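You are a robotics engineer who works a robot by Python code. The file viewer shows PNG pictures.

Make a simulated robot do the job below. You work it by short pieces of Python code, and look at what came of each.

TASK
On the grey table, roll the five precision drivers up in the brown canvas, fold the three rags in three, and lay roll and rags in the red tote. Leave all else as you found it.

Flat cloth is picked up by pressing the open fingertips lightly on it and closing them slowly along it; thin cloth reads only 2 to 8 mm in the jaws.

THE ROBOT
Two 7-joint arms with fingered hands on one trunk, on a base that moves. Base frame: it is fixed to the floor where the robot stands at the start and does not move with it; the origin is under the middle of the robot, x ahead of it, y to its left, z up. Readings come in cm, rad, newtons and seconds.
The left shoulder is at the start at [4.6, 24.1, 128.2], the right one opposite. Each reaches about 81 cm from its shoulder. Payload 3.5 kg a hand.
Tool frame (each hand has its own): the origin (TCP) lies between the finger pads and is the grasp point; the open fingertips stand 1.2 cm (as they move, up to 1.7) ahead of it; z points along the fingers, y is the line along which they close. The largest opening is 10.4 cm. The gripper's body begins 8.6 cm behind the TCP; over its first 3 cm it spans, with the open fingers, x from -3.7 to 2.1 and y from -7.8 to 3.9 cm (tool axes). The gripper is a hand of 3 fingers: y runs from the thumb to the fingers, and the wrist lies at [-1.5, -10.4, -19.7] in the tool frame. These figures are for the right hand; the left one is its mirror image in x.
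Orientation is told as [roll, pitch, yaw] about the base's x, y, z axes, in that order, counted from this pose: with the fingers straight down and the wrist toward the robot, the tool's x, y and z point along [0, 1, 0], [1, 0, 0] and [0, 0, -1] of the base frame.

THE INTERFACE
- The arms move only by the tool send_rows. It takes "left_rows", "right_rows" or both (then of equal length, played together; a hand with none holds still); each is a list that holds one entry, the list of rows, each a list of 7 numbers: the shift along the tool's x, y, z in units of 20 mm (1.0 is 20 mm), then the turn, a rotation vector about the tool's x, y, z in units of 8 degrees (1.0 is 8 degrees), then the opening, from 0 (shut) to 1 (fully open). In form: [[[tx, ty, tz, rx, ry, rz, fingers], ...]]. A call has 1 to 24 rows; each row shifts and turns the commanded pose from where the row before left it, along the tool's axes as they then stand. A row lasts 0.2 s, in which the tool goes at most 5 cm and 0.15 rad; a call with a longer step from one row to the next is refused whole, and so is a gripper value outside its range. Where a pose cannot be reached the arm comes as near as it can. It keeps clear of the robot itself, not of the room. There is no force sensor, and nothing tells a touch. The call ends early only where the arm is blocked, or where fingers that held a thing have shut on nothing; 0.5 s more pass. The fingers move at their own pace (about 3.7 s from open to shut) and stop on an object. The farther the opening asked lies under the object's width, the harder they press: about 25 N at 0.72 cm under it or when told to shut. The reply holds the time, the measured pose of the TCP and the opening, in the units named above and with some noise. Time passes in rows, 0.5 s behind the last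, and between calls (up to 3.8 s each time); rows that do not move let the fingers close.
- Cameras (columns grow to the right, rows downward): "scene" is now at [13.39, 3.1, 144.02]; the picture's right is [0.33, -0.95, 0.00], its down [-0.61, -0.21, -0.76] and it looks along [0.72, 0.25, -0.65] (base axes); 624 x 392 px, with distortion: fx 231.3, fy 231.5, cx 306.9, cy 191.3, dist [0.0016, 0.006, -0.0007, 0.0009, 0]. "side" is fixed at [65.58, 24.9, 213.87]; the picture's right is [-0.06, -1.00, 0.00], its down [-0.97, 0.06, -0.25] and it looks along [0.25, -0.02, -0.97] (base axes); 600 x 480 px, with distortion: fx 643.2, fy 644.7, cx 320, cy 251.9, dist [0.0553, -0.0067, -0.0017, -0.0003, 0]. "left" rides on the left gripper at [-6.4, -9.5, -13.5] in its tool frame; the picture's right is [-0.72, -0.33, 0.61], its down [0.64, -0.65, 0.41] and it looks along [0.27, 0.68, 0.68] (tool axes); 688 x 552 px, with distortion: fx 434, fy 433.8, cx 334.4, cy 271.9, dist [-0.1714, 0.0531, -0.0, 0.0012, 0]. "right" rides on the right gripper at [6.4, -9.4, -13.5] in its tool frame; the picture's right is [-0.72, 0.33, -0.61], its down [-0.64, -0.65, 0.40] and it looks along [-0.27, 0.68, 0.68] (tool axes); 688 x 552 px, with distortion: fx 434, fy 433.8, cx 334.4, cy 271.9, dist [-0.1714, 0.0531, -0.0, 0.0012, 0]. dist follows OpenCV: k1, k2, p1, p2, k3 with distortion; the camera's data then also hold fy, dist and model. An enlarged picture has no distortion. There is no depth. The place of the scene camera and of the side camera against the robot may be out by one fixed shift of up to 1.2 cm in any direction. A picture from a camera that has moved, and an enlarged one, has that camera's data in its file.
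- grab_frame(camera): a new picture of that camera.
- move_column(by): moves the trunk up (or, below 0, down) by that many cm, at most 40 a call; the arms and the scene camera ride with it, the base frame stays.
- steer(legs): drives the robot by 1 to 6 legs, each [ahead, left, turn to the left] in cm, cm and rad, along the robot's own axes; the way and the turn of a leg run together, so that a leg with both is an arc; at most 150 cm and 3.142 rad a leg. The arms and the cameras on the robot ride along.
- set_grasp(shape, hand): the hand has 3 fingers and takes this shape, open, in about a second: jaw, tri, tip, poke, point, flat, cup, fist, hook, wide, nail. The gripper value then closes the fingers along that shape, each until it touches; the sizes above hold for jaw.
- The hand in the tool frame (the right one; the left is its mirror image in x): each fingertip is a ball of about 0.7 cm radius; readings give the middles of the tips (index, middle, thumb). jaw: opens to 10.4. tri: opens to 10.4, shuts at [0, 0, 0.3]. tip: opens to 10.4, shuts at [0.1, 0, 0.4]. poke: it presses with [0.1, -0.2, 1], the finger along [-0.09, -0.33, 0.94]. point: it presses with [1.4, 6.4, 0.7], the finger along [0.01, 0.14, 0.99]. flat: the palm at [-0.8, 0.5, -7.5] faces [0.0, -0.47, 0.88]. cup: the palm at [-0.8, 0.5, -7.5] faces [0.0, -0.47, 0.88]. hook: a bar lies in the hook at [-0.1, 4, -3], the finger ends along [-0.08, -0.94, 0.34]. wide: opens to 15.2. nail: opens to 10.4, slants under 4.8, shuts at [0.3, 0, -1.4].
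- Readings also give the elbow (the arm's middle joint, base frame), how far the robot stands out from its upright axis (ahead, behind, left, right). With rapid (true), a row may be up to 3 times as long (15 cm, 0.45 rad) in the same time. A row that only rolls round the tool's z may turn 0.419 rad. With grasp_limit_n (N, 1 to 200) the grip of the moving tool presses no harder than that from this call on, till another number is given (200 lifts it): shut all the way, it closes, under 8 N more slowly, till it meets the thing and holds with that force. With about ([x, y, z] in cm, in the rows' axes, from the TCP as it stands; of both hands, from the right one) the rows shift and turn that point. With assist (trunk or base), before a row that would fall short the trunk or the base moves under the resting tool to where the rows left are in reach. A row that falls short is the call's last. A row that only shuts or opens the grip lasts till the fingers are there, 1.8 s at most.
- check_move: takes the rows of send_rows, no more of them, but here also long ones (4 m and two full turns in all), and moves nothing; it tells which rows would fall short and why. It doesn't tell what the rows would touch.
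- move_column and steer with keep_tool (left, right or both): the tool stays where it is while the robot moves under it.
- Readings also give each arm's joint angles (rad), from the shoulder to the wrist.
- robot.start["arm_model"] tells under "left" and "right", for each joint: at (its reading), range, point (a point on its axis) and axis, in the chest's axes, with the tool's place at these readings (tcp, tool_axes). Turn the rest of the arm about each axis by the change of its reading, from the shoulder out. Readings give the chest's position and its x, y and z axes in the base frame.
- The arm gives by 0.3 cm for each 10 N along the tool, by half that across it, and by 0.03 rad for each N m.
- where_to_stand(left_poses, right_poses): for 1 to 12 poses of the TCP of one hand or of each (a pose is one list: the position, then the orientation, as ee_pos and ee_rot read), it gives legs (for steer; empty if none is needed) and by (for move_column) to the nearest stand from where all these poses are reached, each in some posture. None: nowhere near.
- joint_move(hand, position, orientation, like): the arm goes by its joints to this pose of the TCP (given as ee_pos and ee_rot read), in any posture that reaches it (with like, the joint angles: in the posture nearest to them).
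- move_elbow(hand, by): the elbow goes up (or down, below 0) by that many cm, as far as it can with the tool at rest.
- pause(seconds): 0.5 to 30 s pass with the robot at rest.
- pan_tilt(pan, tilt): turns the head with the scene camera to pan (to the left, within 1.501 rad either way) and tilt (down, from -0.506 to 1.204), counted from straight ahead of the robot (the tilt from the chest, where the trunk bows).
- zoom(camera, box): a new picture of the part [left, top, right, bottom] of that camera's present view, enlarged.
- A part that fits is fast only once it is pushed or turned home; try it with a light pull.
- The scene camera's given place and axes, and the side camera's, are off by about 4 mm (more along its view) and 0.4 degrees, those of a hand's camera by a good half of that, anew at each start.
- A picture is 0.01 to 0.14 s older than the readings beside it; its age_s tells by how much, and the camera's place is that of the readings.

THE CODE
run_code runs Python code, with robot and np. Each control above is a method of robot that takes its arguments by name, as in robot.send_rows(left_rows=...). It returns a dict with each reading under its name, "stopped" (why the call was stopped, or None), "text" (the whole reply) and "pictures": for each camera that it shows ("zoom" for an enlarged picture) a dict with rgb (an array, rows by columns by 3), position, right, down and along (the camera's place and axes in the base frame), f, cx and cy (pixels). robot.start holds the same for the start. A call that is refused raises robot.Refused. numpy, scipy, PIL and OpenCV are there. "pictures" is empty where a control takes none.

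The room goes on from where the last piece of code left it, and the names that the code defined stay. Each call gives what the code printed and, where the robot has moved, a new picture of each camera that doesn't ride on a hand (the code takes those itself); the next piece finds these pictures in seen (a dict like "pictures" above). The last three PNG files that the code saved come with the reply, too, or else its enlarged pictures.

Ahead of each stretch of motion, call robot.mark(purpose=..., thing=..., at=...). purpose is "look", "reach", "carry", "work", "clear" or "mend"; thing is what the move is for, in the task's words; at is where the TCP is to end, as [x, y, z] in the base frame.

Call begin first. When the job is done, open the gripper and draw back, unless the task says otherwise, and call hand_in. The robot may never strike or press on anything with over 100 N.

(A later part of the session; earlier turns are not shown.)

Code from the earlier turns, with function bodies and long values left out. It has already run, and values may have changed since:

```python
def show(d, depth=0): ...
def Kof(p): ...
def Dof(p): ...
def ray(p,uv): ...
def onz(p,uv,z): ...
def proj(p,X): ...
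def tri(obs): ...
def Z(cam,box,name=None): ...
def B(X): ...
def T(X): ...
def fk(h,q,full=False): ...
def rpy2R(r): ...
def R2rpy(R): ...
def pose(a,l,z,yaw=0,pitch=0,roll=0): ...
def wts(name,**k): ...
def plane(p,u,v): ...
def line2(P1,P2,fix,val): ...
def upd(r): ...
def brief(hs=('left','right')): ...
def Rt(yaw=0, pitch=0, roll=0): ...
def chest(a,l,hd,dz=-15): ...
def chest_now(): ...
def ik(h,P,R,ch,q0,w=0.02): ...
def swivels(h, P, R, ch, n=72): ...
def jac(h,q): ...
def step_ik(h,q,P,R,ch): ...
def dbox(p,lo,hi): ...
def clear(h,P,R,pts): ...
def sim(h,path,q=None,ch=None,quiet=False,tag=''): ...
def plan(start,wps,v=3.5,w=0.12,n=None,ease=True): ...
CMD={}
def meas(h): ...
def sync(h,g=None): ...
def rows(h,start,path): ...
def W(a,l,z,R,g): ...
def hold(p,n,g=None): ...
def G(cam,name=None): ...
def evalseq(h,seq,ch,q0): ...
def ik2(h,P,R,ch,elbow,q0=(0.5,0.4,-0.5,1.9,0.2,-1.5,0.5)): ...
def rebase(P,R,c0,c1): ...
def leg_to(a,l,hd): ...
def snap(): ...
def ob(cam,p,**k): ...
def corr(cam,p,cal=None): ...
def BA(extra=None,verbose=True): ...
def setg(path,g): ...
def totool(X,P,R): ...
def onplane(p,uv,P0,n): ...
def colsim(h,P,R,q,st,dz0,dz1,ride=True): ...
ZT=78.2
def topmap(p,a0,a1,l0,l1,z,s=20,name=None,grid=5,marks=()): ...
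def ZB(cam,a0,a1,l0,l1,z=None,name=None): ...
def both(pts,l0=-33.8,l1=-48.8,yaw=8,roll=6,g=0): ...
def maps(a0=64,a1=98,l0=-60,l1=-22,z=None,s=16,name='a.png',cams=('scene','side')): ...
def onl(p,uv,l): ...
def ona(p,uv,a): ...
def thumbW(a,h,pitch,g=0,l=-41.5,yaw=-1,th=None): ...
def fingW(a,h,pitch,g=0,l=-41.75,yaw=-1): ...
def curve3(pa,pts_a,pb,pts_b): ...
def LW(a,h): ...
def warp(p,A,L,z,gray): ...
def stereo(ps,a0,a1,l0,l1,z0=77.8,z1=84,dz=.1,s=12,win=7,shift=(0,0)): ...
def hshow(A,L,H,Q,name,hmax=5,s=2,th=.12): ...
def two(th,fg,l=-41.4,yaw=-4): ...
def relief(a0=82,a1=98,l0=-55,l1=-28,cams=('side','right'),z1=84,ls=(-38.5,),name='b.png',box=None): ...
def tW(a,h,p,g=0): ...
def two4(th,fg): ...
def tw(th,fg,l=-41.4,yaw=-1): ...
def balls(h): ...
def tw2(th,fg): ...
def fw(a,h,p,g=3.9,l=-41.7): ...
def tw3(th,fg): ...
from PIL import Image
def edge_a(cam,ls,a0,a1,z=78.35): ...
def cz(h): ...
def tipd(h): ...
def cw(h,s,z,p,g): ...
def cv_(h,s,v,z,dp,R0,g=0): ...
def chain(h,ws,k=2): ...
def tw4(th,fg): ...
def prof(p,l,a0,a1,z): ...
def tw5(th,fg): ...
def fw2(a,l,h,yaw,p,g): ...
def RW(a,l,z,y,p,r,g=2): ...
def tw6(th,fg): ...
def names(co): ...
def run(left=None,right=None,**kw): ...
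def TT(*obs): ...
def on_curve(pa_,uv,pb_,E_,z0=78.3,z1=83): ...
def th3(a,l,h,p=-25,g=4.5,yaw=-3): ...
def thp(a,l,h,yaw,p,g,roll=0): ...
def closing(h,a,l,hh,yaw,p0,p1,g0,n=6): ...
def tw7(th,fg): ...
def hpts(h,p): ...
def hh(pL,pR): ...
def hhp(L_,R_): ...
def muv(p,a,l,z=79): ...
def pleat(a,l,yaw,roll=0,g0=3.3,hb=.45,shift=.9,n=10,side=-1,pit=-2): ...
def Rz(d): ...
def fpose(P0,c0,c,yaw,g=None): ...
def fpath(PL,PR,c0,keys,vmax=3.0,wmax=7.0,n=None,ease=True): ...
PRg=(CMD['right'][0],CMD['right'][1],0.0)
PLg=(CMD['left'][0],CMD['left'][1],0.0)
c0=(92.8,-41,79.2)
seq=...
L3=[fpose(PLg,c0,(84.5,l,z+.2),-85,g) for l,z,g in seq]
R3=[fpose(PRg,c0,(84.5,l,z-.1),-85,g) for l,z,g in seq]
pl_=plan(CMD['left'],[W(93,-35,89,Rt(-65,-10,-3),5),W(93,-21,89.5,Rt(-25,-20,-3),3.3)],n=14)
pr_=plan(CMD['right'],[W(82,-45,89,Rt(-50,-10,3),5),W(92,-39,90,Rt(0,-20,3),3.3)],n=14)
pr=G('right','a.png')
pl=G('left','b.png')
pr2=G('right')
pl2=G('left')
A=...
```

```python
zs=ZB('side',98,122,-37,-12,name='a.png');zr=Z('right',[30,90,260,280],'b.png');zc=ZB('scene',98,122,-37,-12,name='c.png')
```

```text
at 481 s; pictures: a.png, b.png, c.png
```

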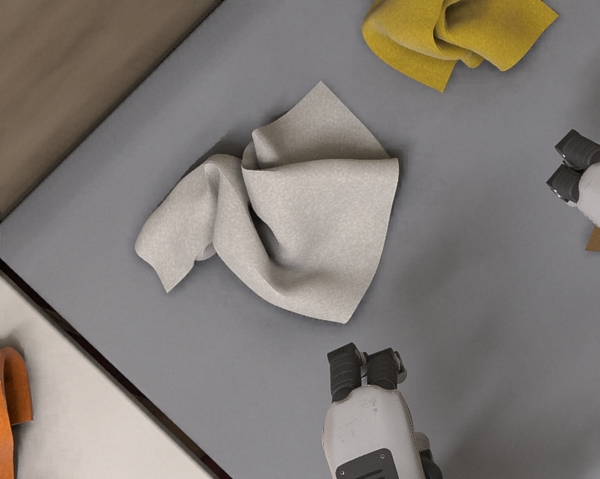

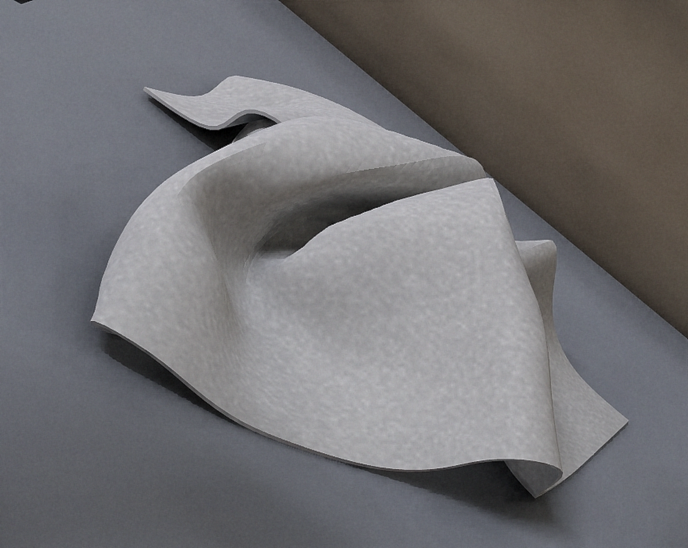

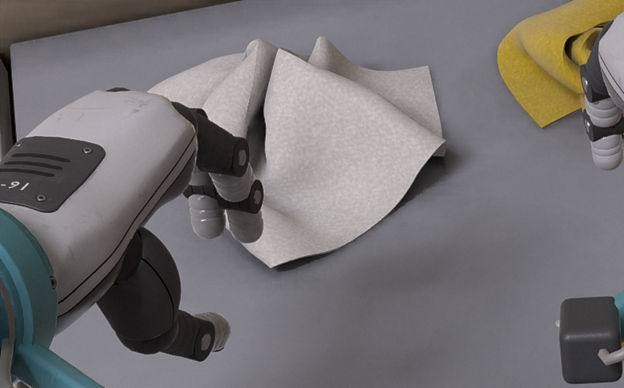

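```python
print('wB',TT((zs,(346,323)),(zr,(92,320)),(zc,(272,268))))
print('wA',TT((zs,(322,80)),(zr,(628,420)),(zc,(429,66))))
print('fold',TT((zs,(398,158)),(zr,(561,470)),(zc,(445,140))))
print('low',TT((zr,(536,496)),(zc,(444,156))))
print('wC',TT((zs,(166,293)),(zr,(145,88))))
print('peak',TT((zs,(242,168)),(zr,(492,179)),(zc,(278,48))),'peak2',TT((zs,(253,131)),(zr,(553,241)),(zc,(321,37))))
E=np.array([(92,320),(130,340),(180,378),(230,418),(280,440),(340,460),(400,470),(450,467),(500,460),(540,462),(561,470)],float)
for uv in [(356,307),(368,287),(380,262),(388,230),(394,200),(398,175)]: print(on_curve(zs,uv,zr,E,78.3,85))
zl=Z('left',[280,230,460,400],'a.png')
```

```text
wB [102.92 -22.03   0.56]
wA [117.09 -33.51  -0.22]
fold [108.1  -32.86   2.04]
low [109.89 -32.76  -0.65]
wC [114.18 -15.11  -0.21]
peak [114.68 -25.17   5.04] peak2 [116.46 -27.57   3.87]
(np.float64(0.1), array([103.29, -23.33,   0.28]))
(np.float64(8.0), array([103.71, -24.9 ,   0.1 ]))
(np.float64(12.3), array([104.34, -26.73,   0.1 ]))
(np.float64(6.9), array([105.54, -28.75,   0.1 ]))
(np.float64(0.2), array([106.49, -30.58,   0.94]))
(np.float64(0.0), array([107.17, -32.03,   2.11]))
at 481 s; pictures: a.png
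```

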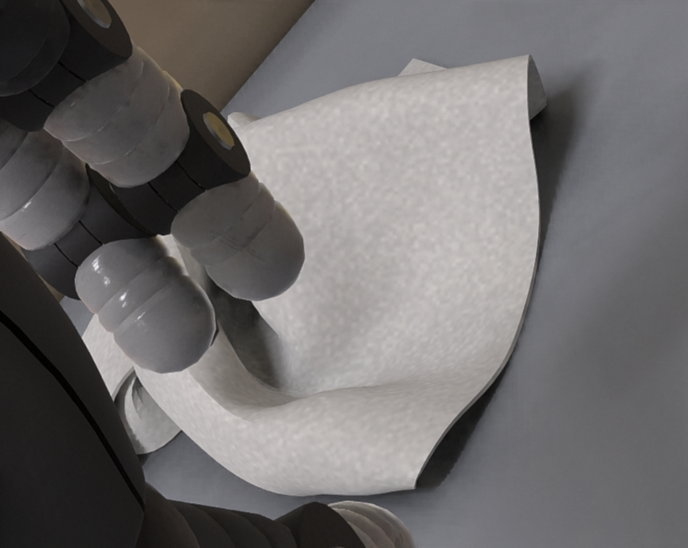

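```python
l0,lc=pleat(104.1,-23.3,18,-2,hb=.5,shift=.0)
pl_=plan(CMD['left'],[W(102,-22,87,Rt(5,-8,-2),3.3),(l0[0]+[0,0,3.2],l0[1],3.3),l0],v=2.6)+[l0]+lc+[lc[-1]]
up=plan(lc[-1],[(lc[-1][0]+[-1.5,.3,2.5],lc[-1][1],0)],n=3)
sim('left',pl_+up);print(len(pl_),hhp(pl_,[CMD['right']]*len(pl_)))
robot.mark(purpose='reach',thing='white rag',at=B(lc[-1][0]).tolist())
run(left=pl_,grasp_limit_n=8);print(balls('left'),tipd('left'))
robot.mark(purpose='work',thing='white rag',at=B([77,-14,83]).tolist())
run(left=up);print(tipd('left'))
pr=G('right','a.png');pl=G('left','b.png')
```

```text
left 25 rows err 0.02 lim 0.32(j4) {'wall': 51.3, 'back': 23.6, 'table': 11.8, 'tote': 27.4} q [ 1.03  0.4  -1.07  1.35  0.26 -1.45  1.44] el [ 78.  -0. 102.]
22 (4.7, 8, 1)
left at [106.36 -22.58  79.11] err [ 0.05 -0.01  0.06] rot [ 0.3 -0.1 -0.2] w 1.18
[[107.39, -22.88, 0.8], [107.03, -21.26, 0.74], [105.81, -22.83, 0.85]] [1.58 1.98]
left at [104.89 -22.31  81.6 ] err [ 0.07 -0.03  0.05] rot [ 0.2 -0.1 -0.2] w 1.07
[1.52 1.88]
at 487 s; pictures: scene, side, a.png, b.png
```

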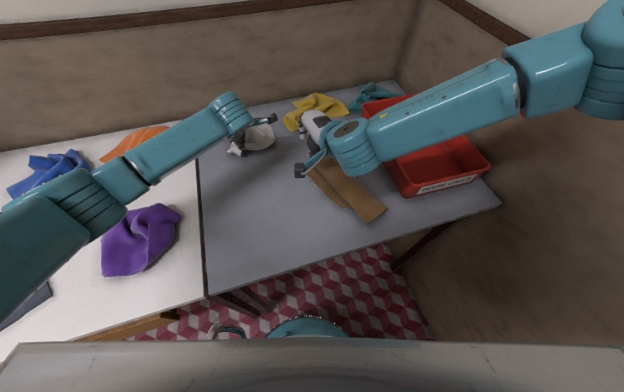

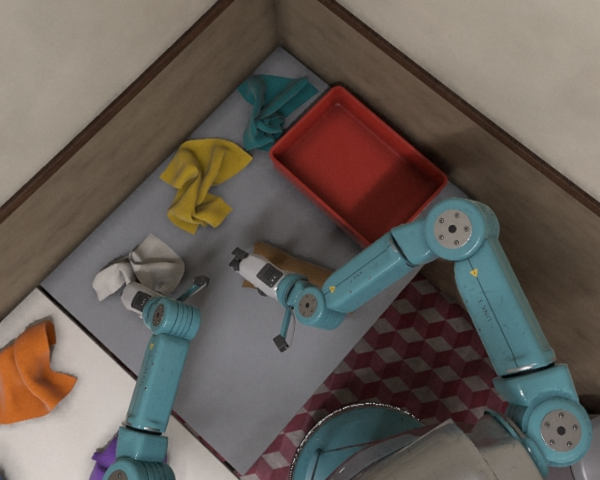

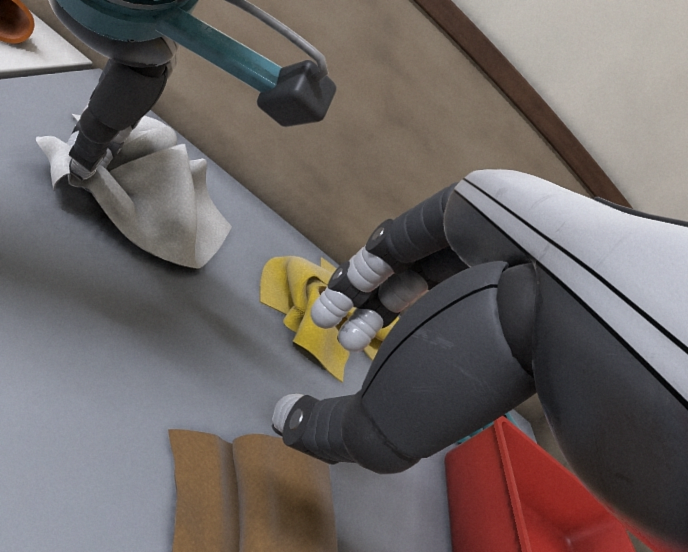

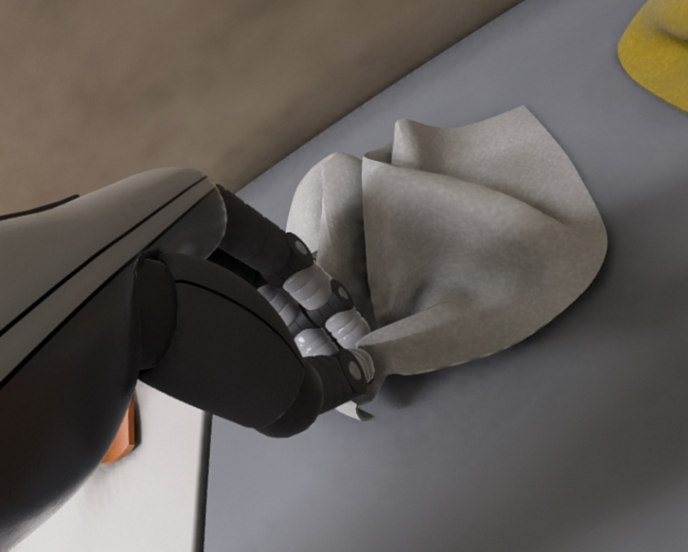

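```python
pl_=plan(CMD['left'],[W(95,-17,83.5,Rt(12,-6,-2),0),W(77,-13.5,82.5,Rt(8,-8,-2),0)],v=3.0)
sim('left',pl_);print(len(pl_),hhp(pl_,[CMD['right']]*len(pl_)))
run(left=pl_);print(tipd('left'))
pr=G('right','a.png');pl=G('left','b.png');ps=maps(70,112,-42,-8,z=79,s=18,name='m.png')
```

```text
left 12 rows err 0.42 lim 0.03(j4) {'wall': 52.4, 'back': 26.3, 'table': 14.4, 'tote': 29.3} q [ 0.61  0.82 -1.43  2.48 -0.2  -1.92  1.79] el [70. 14. 99.]
12 (4.7, 8, 1)
left at [ 77.06 -13.51  82.51] err [ 0.06 -0.01  0.01] rot [-0.2 -0.  -0.2] w 0.74
[1.43 1.74]
at 491 s; pictures: scene, side, a.png, b.png, m.png
```

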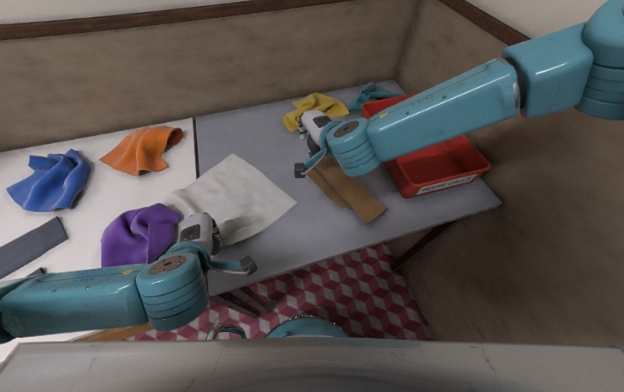

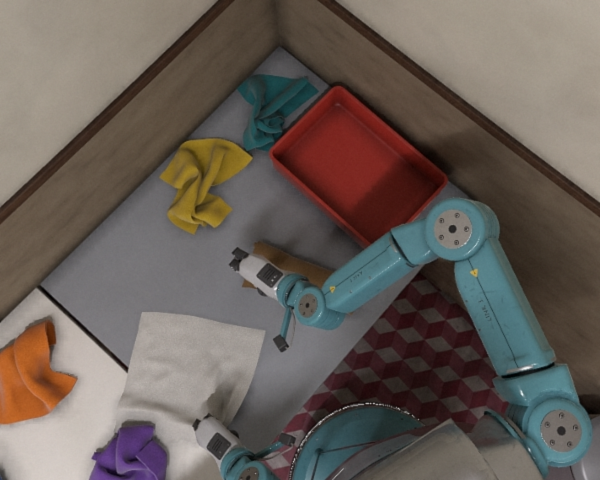

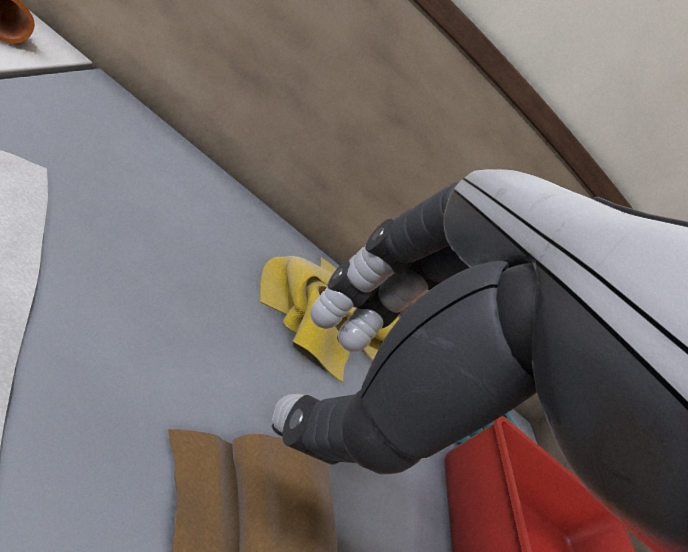

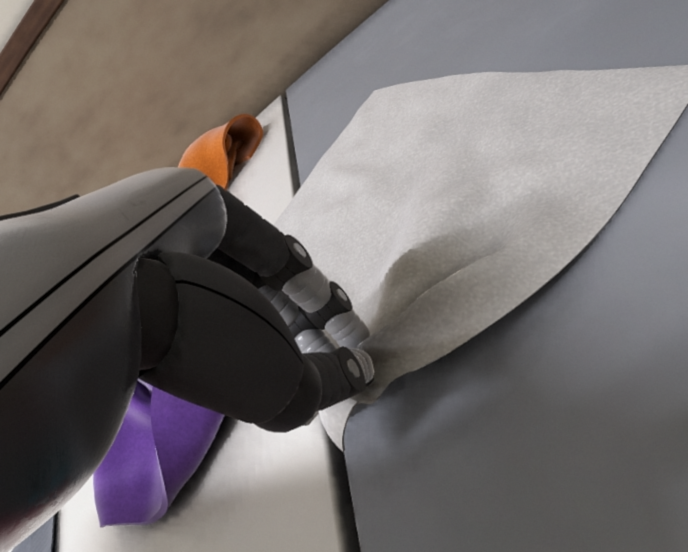

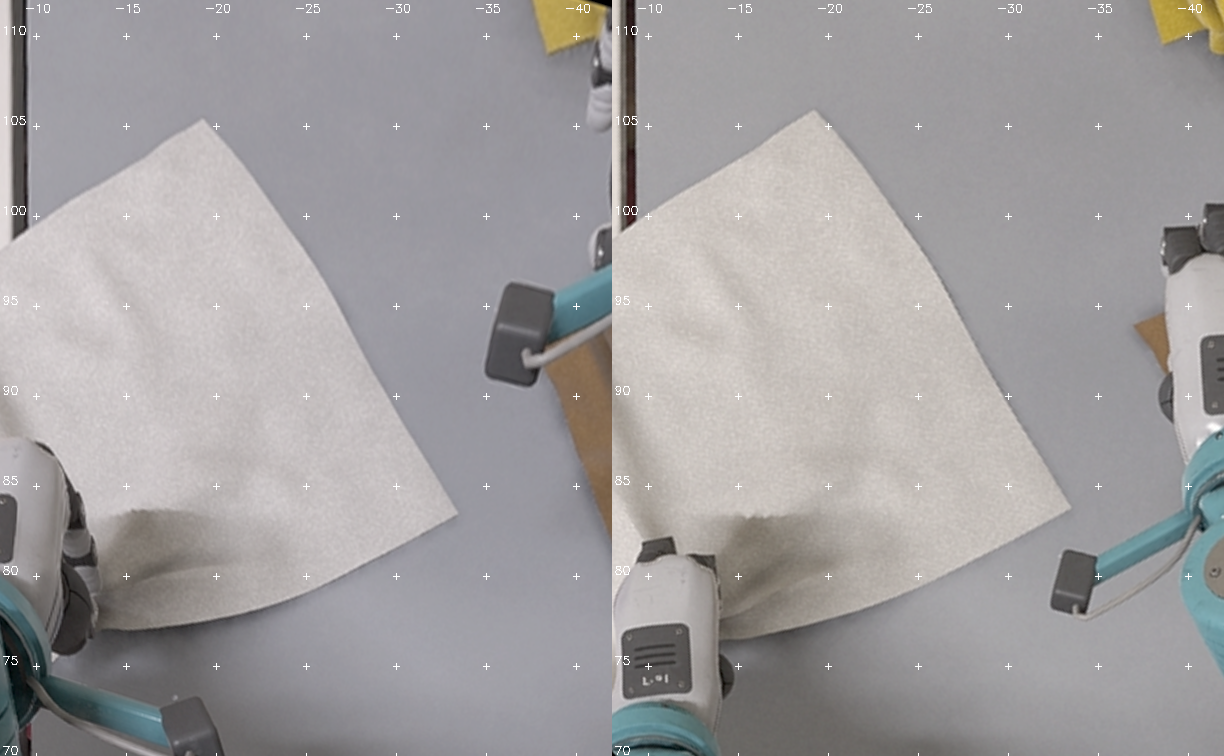

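```python
ps=maps(68,110,-22,16,z=78.6,s=18,name='m.png');zl=Z('left',[60,150,400,552],'b.png')
```

```text
at 491 s; pictures: m.png, b.png
```

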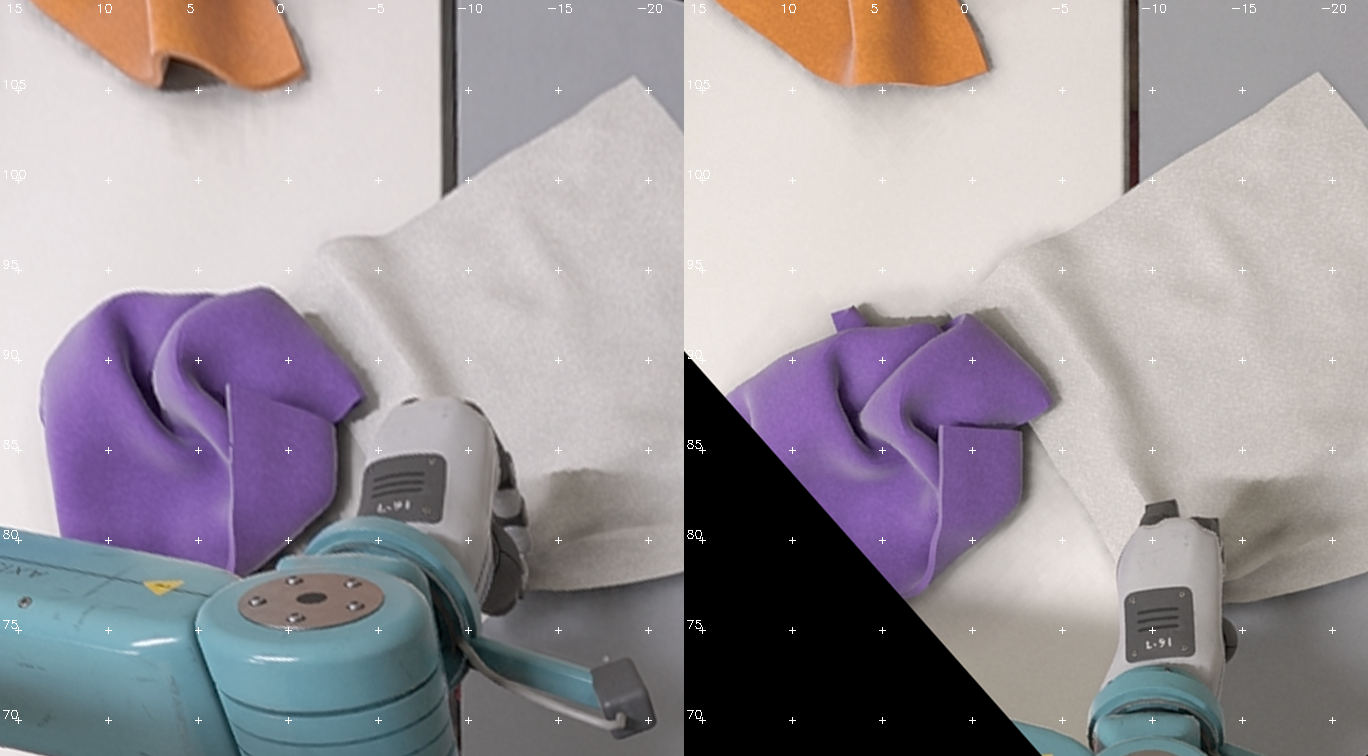

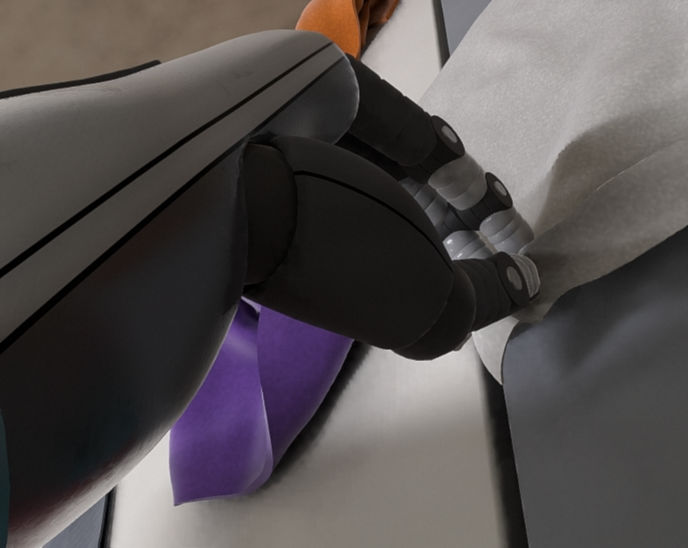

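```python
r0,rc=pleat(83.45,-31.3,29,3,hb=.5,shift=.3)
pr_=plan(CMD['right'],[W(88,-33,86.5,Rt(18,-8,3),3.3),(r0[0]+[0,0,3.0],r0[1],3.3),r0],v=2.6)+[r0]+rc+[rc[-1]]
up=plan(rc[-1],[(rc[-1][0]+[-.5,-.5,2.5],rc[-1][1],0)],n=3)
sim('right',pr_+up);print(len(pr_),hhp([CMD['left']]*len(pr_),pr_))
robot.mark(purpose='reach',thing='white rag',at=B(rc[-1][0]).tolist())
run(right=pr_,grasp_limit_n=8);print(balls('right'),tipd('right'))
robot.mark(purpose='work',thing='white rag',at=B([73,-34,83]).tolist())
run(right=up);print(tipd('right'),tipd('left'))
pr=G('right','a.png');pl=G('left','b.png');ps=maps(68,110,-42,4,z=78.6,s=16,name='m.png')
```

```text
right 24 rows err 0.01 lim 0.23(j3) {'wall': 16.3, 'back': 41.8, 'table': 11.8, 'tote': 20.1} q [ 1.8   0.06 -2.33  1.68  0.54 -0.5   1.67] el [ 68. -57. 120.]
21 (7.3, 8, 8)
right at [ 85.78 -29.92  79.15] err [0.03 0.11 0.1 ] rot [ 0.2 -0.   0. ] w 1.29
[[86.3, -28.99, 0.74], [87.2, -30.34, 0.6], [85.11, -30.14, 0.95]] [1.67 2.12]
right at [ 85.23 -30.46  81.54] err [-0.02  0.06 -0.01] rot [ 0.2  0.1 -0.1] w 0.96
[1.58 1.91] [1.43 1.74]
at 498 s; pictures: scene, side, a.png, b.png, m.png
```

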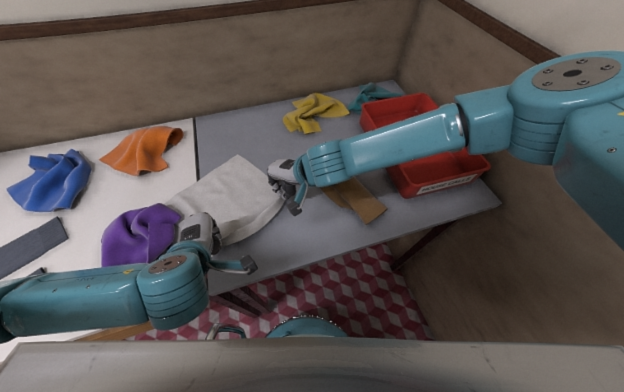

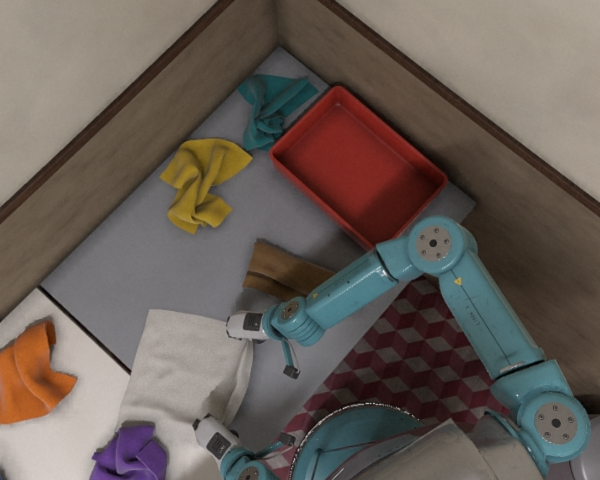

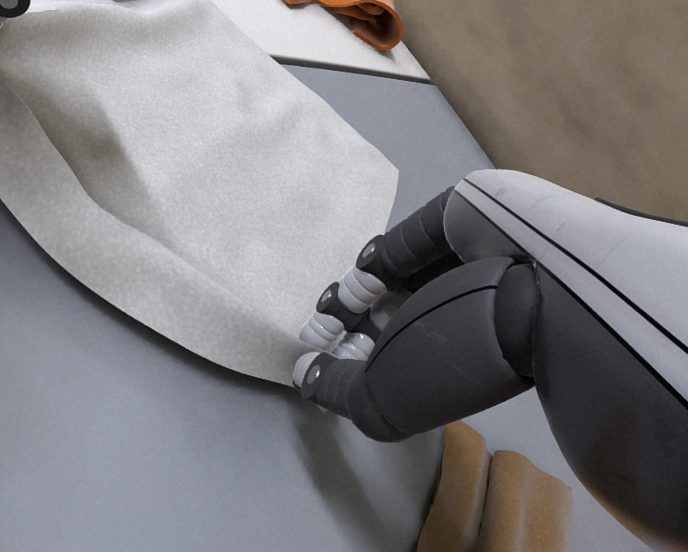

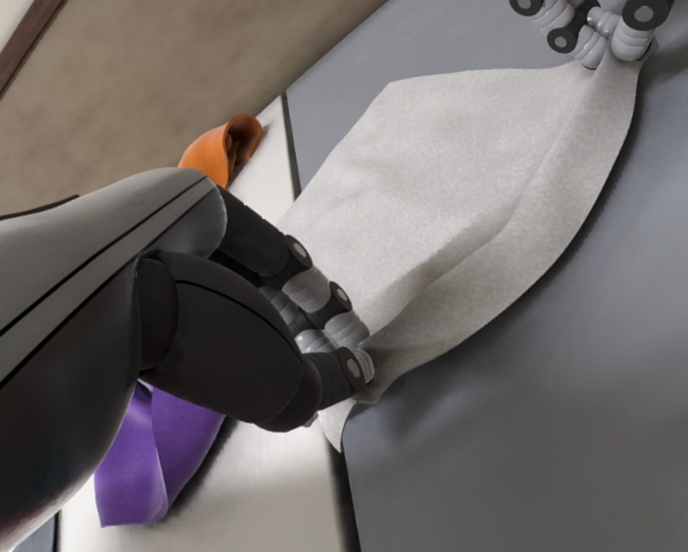

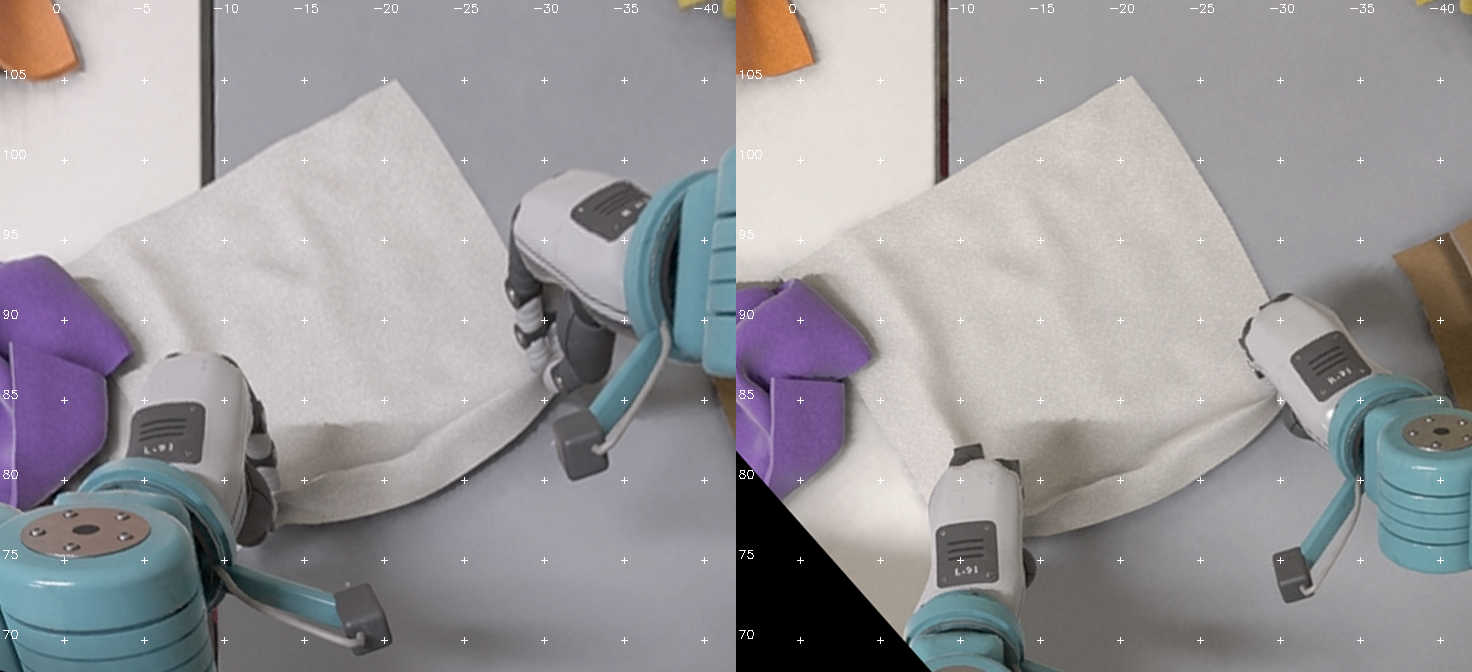

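```python
robot.mark(purpose='work',thing='white rag',at=B([71,-33,82.5]).tolist())
cl_,cr_=CMD['left'],CMD['right']
r=robot.steer(legs=[leg_to(34.5,-22.5,-6)],keep_tool='both');upd(r);sync('left',0);sync('right',0);brief()
wl=[W(77.5,-16,81.5,Rt(6,-4,-2),0),W(76,-15.5,81.3,Rt(2,-2,-2),0),W(73,-13.8,81.5,Rt(-3,0,-2),0)]
wr=[W(83,-34.5,81.3,Rt(20,-2,3),0),W(76.5,-35,81.3,Rt(8,-2,3),0),W(72.5,-33.2,81.5,Rt(3,0,3),0)]
pl_=plan(CMD['left'],wl,n=12);pr_=plan(CMD['right'],wr,n=12)
print([round(float(np.linalg.norm(a[0]-b[0])),1) for a,b in zip(pl_,pr_)])
pl_=chain('left',wl,4);pr_=chain('right',wr,4)
print([round(float(np.linalg.norm(a[0]-b[0])),1) for a,b in zip(pl_,pr_)])
q,e1,o,_=sim('right',pr_);q,e2,o2,_=sim('left',pl_);print(hhp(pl_,pr_))
if e1<.3 and e2<.3 and o['wall']>4:
    run(left=pl_,right=pr_);print(tipd('right'),tipd('left'))
pr=G('right','a.png');pl=G('left','b.png');ps=maps(66,104,-42,4,z=78.6,s=16,name='m.png')
```

```text
left T [ 76.97 -13.37  82.51] rpy [-2.  -8.   8.1] w 0.74 elbow [61. 15. 98.] q [0.747, 0.632, -1.311, 2.236, -0.038, -1.73, 1.557] tips [[-0.48, 0.79, 0.37], [1.09, 0.86, 0.31], [0.05, -0.51, 0.08]]
right T [ 85.21 -30.29  81.48] rpy [ 3.1 -1.7 29.5] w 0.78 elbow [ 66. -59. 115.] q [1.609, 0.403, -2.061, 1.66, 0.703, -0.599, 1.22] tips [[0.52, 0.75, 0.28], [-1.13, 0.8, 0.37], [0.06, -0.6, 0.05]]
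t 499.9 base [ 34.49 -22.05] -6.1 chest [ 39.19 -22.8  119.4 ] bow 7.9 out [57.0, 24.0, 46.0, 41.0] stopped None
[18.9, 19.1, 19.3, 19.3, 19.3, 19.4, 19.6, 19.8, 20.0, 19.8, 19.6, 19.4]
[18.9, 19.0, 19.1, 19.3, 19.2, 19.2, 19.3, 19.5, 19.5, 19.5, 19.4, 19.4]
 right 12 rows err 0.00 lim 0.32(j4) {'wall': 14.2, 'back': 43.0, 'table': 14.0, 'tote': 18.6} q [ 1.39  0.54 -1.96  2.2   0.35 -1.35  1.8 ] el [ 63. -63. 110.]
 left 12 rows err 0.01 lim 0.20(j4) {'wall': 59.6, 'back': 52.8, 'table': 14.0, 'tote': 36.7} q [ 0.74  0.71 -1.32  2.31  0.12 -1.62  1.45] el [60. 17. 99.]
(4.3, 8, 8)
left at [ 72.96 -13.75  81.46] err [-0.04  0.05 -0.04] rot [-0.  -0.1  0.1] w 0.74
right at [ 72.48 -33.16  81.58] err [-0.02  0.04  0.08] rot [-0.  -0.1  0.2] w 0.63
[1.44 1.74] [1.43 1.74]
at 504 s; pictures: scene, side, a.png, b.png, m.png
```

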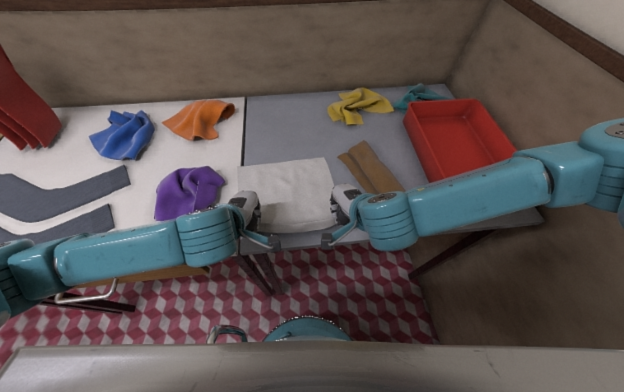

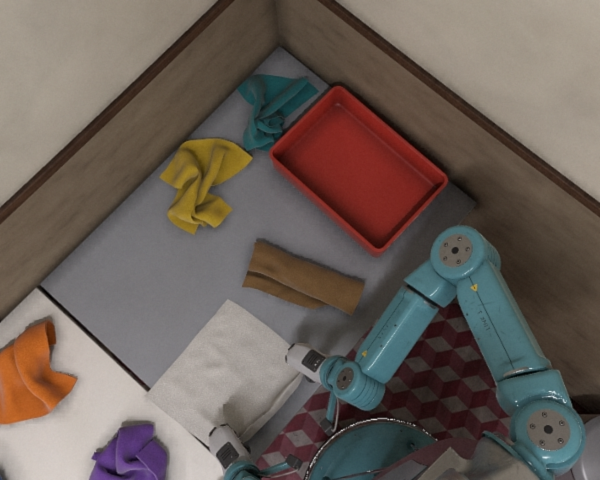

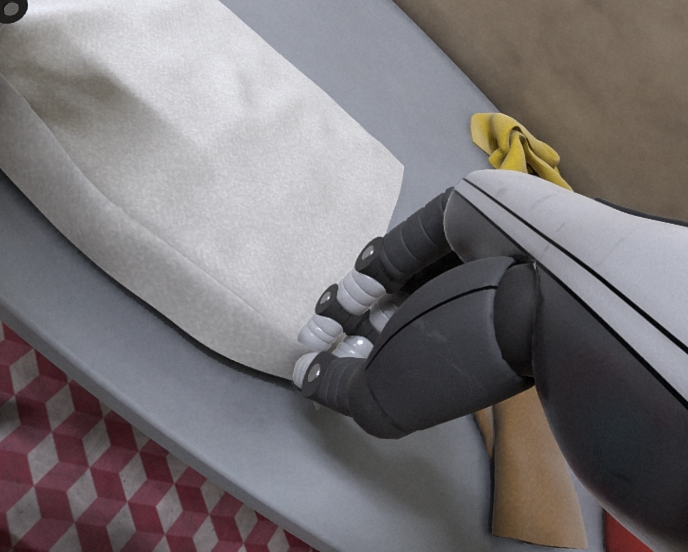

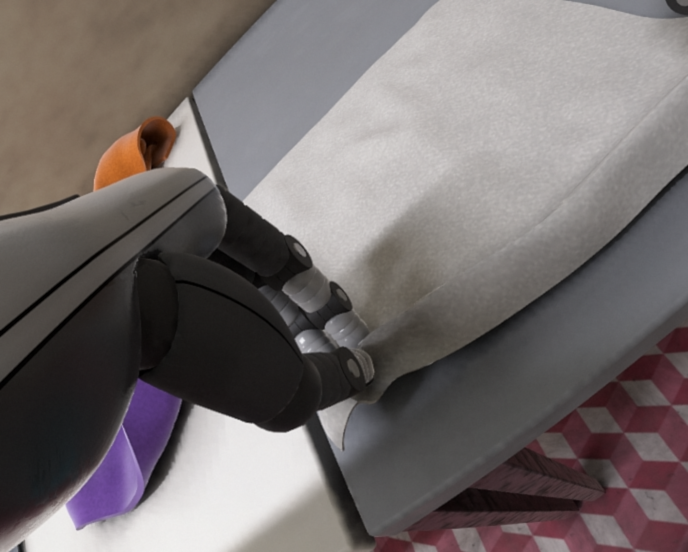

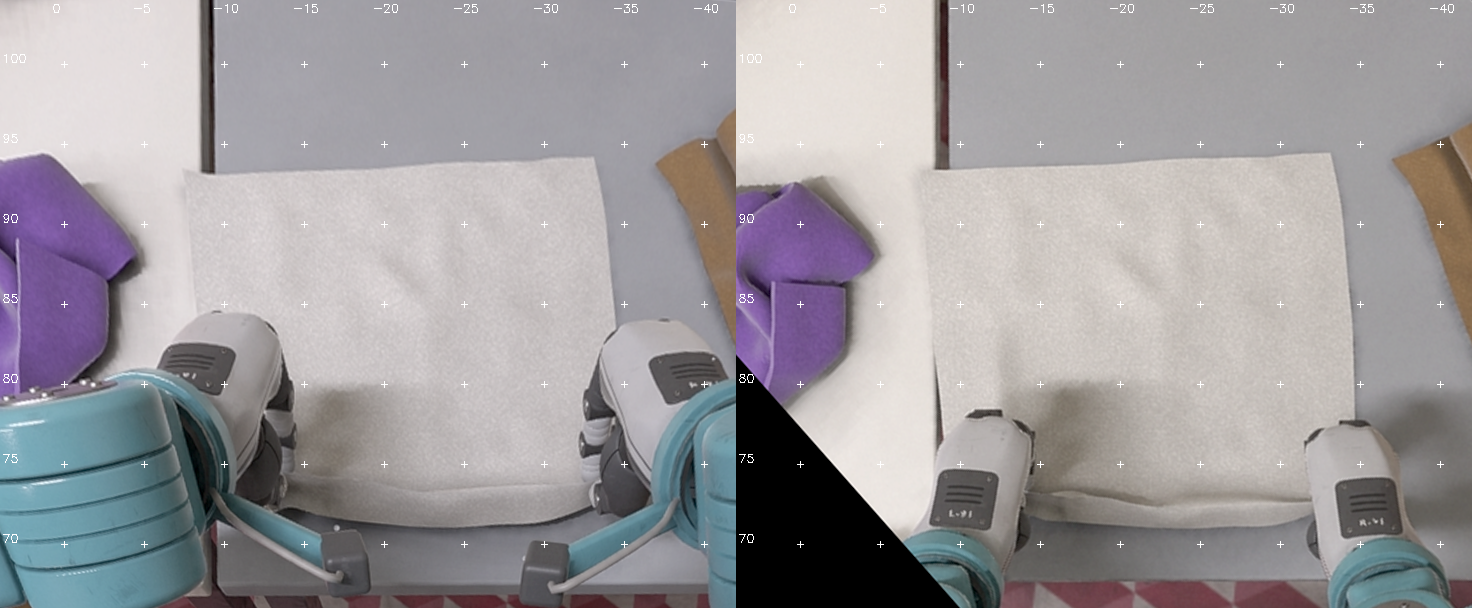

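```python
Rl=Rt(-2,0,-2);Rr=Rt(4,0,3)
wl=[W(71.2,-16.0,81.3,Rl,0)];wr=[W(70.9,-35.4,81.3,Rr,0)]
pl_=plan(CMD['left'],wl,n=4);pr_=plan(CMD['right'],wr,n=4)
arc=[(1.2,5.0),(3.9,6.1),(6.4,5.1),(7.6,3.4)]
pl_+=plan(pl_[-1],[W(71.2+d,-16+.07*d,ZT+h,Rt(-2,d*.6,-2),0) for d,h in arc],n=9);pr_+=plan(pr_[-1],[W(71.3+d,-35.4+.07*d,ZT+h,Rt(4,d*.6,3),0) for d,h in arc],n=9)
q,e1,o,_=sim('right',pr_);q,e2,o2,_=sim('left',pl_);print(hhp(pl_,pr_))
if e1<.3 and e2<.3 and o['wall']>4:
    run(left=pl_,right=pr_);print(tipd('right'),tipd('left'))
pr=G('right','a.png');pl=G('left','b.png');ps=maps(66,100,-42,-4,z=78.6,s=19,name='m.png')
```

```text
right 13 rows err 0.01 lim 0.24(j4) {'wall': 13.6, 'back': 48.8, 'table': 14.6, 'tote': 20.3} q [ 1.49  0.55 -1.92  1.96  0.6  -1.12  1.59] el [ 63. -63. 112.]
 left 13 rows err 0.02 lim 0.19(j4) {'wall': 61.0, 'back': 49.0, 'table': 14.6, 'tote': 38.5} q [ 0.82  0.61 -1.19  2.08  0.32 -1.56  1.32] el [63. 14. 99.]
(4.2, 8, 8)
left at [ 78.84 -15.42  81.61] err [0.04 0.05 0.01] rot [-0.  -0.3  0. ] w 0.74
right at [ 78.9  -34.85  81.65] err [-0.    0.02  0.05] rot [ 0.1 -0.4  0.2] w 0.63
[1.44 1.74] [1.43 1.74]
at 513 s; pictures: scene, side, a.png, b.png, m.png
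```

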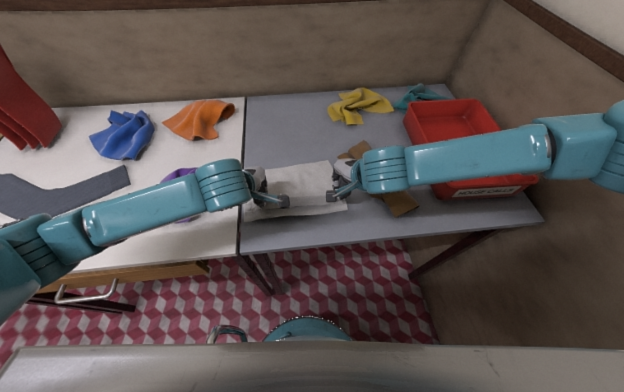

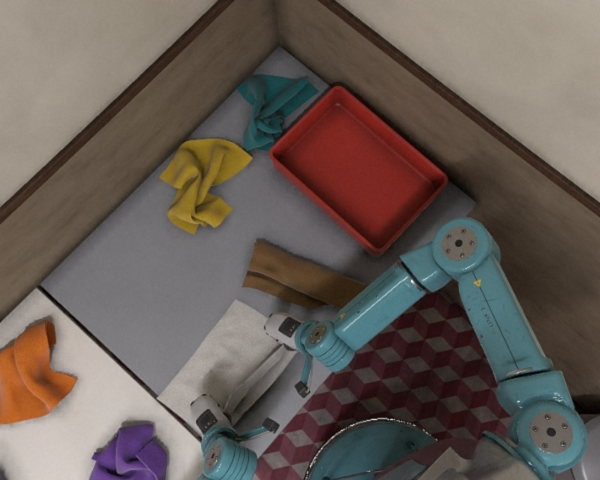

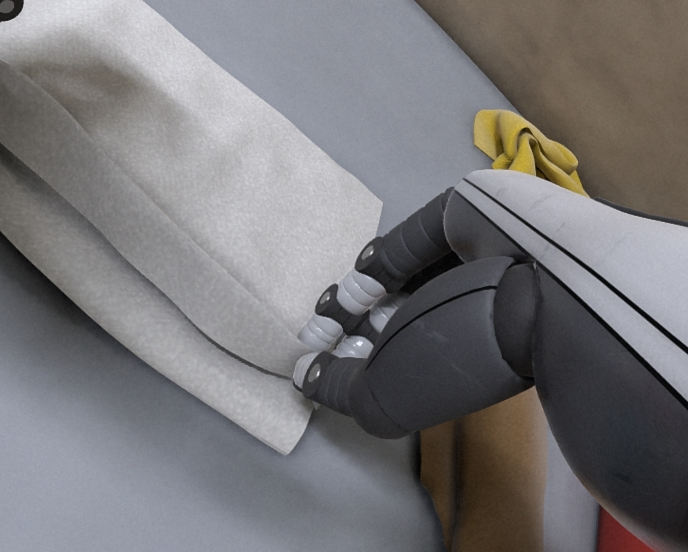

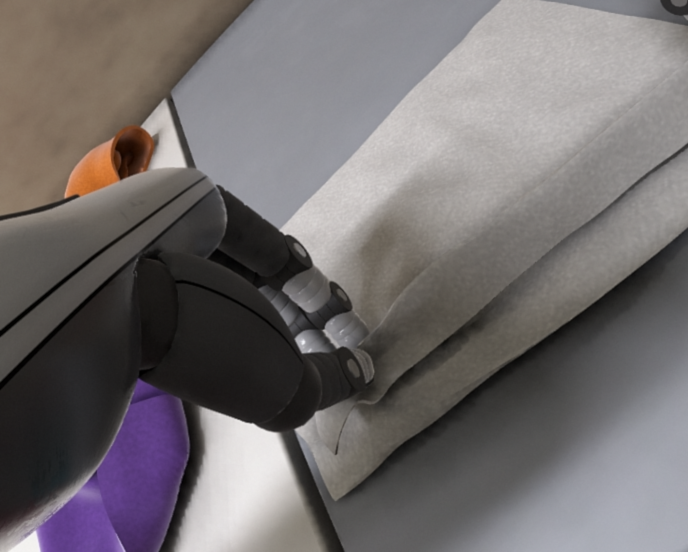

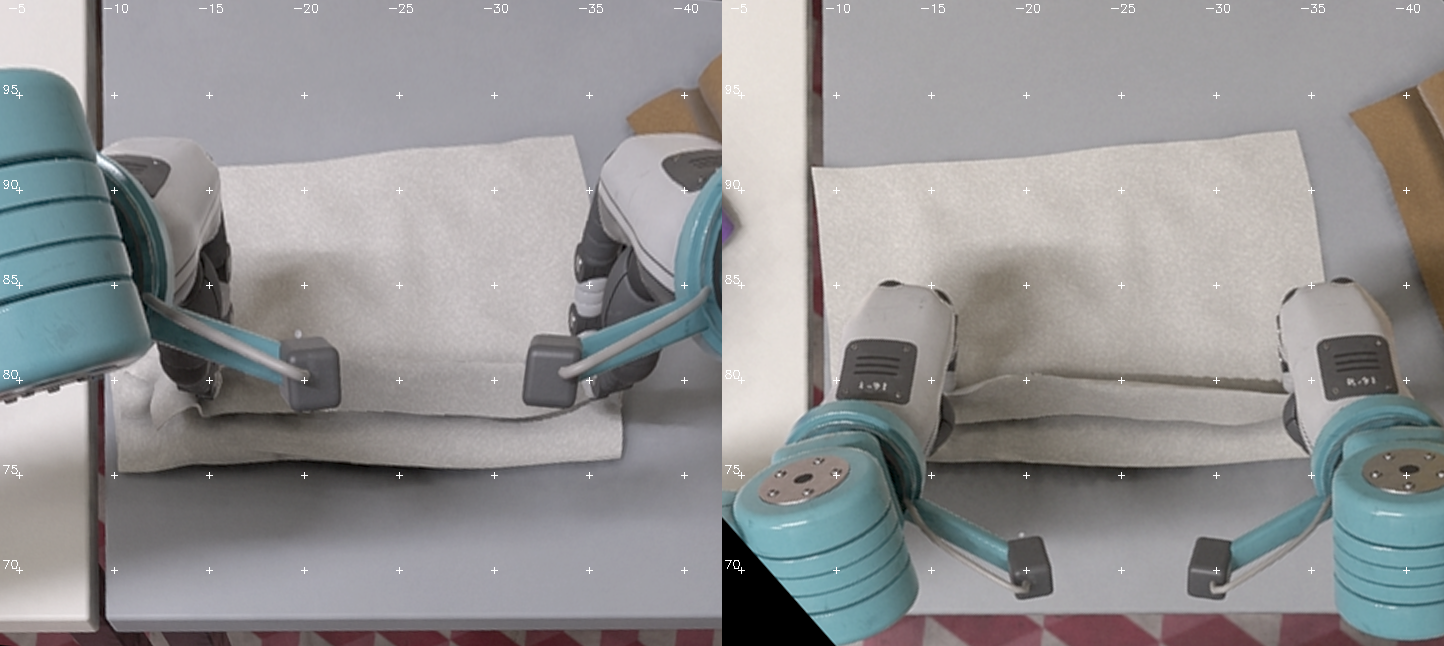

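```python
seq=[(0.33,2.8,0),(.67,2.1,0),(1,1.6,0),(1,1.6,1.0),(1,1.7,1.55),(1,2.1,2.1),(1,3.0,2.65),(1,4.3,3.2),(1,5.6,3.3)]
pl_=[W(78.8-.7*f+(h>2.5)*(g>0)*(h-2)*.5,-15.45,ZT+h,Rt(-2,4,-2),g) for f,h,g in seq];pr_=[W(78.9+1.4*f+(h>2.5)*(g>0)*(h-2)*.5,-34.8,ZT+h,Rt(4,4,3),g) for f,h,g in seq]
run(left=pl_[:3],right=pr_[:3])
robot.mark(purpose='clear',thing='white rag',at=B(pr_[-1][0]).tolist())
run(left=pl_[3:],right=pr_[3:])
pr=G('right','a.png');pl=G('left','b.png');ps=maps(66,100,-42,-4,z=78.6,s=19,name='m.png')
```

```text
left at [ 78.08 -15.43  79.86] err [-0.02  0.02  0.06] rot [-0.1 -0.2  0. ] w 0.74
right at [ 80.27 -34.69  79.86] err [-0.03  0.11  0.06] rot [0.2 0.2 0.2] w 0.55
left at [ 79.85 -15.44  83.8 ] err [-0.05  0.01  0.  ] rot [-0.1 -0.1 -0. ] w 3.37
right at [ 82.02 -34.78  83.77] err [-0.08  0.02 -0.03] rot [0.2 0.2 0.2] w 3.18
at 519 s; pictures: scene, side, a.png, b.png, m.png
```

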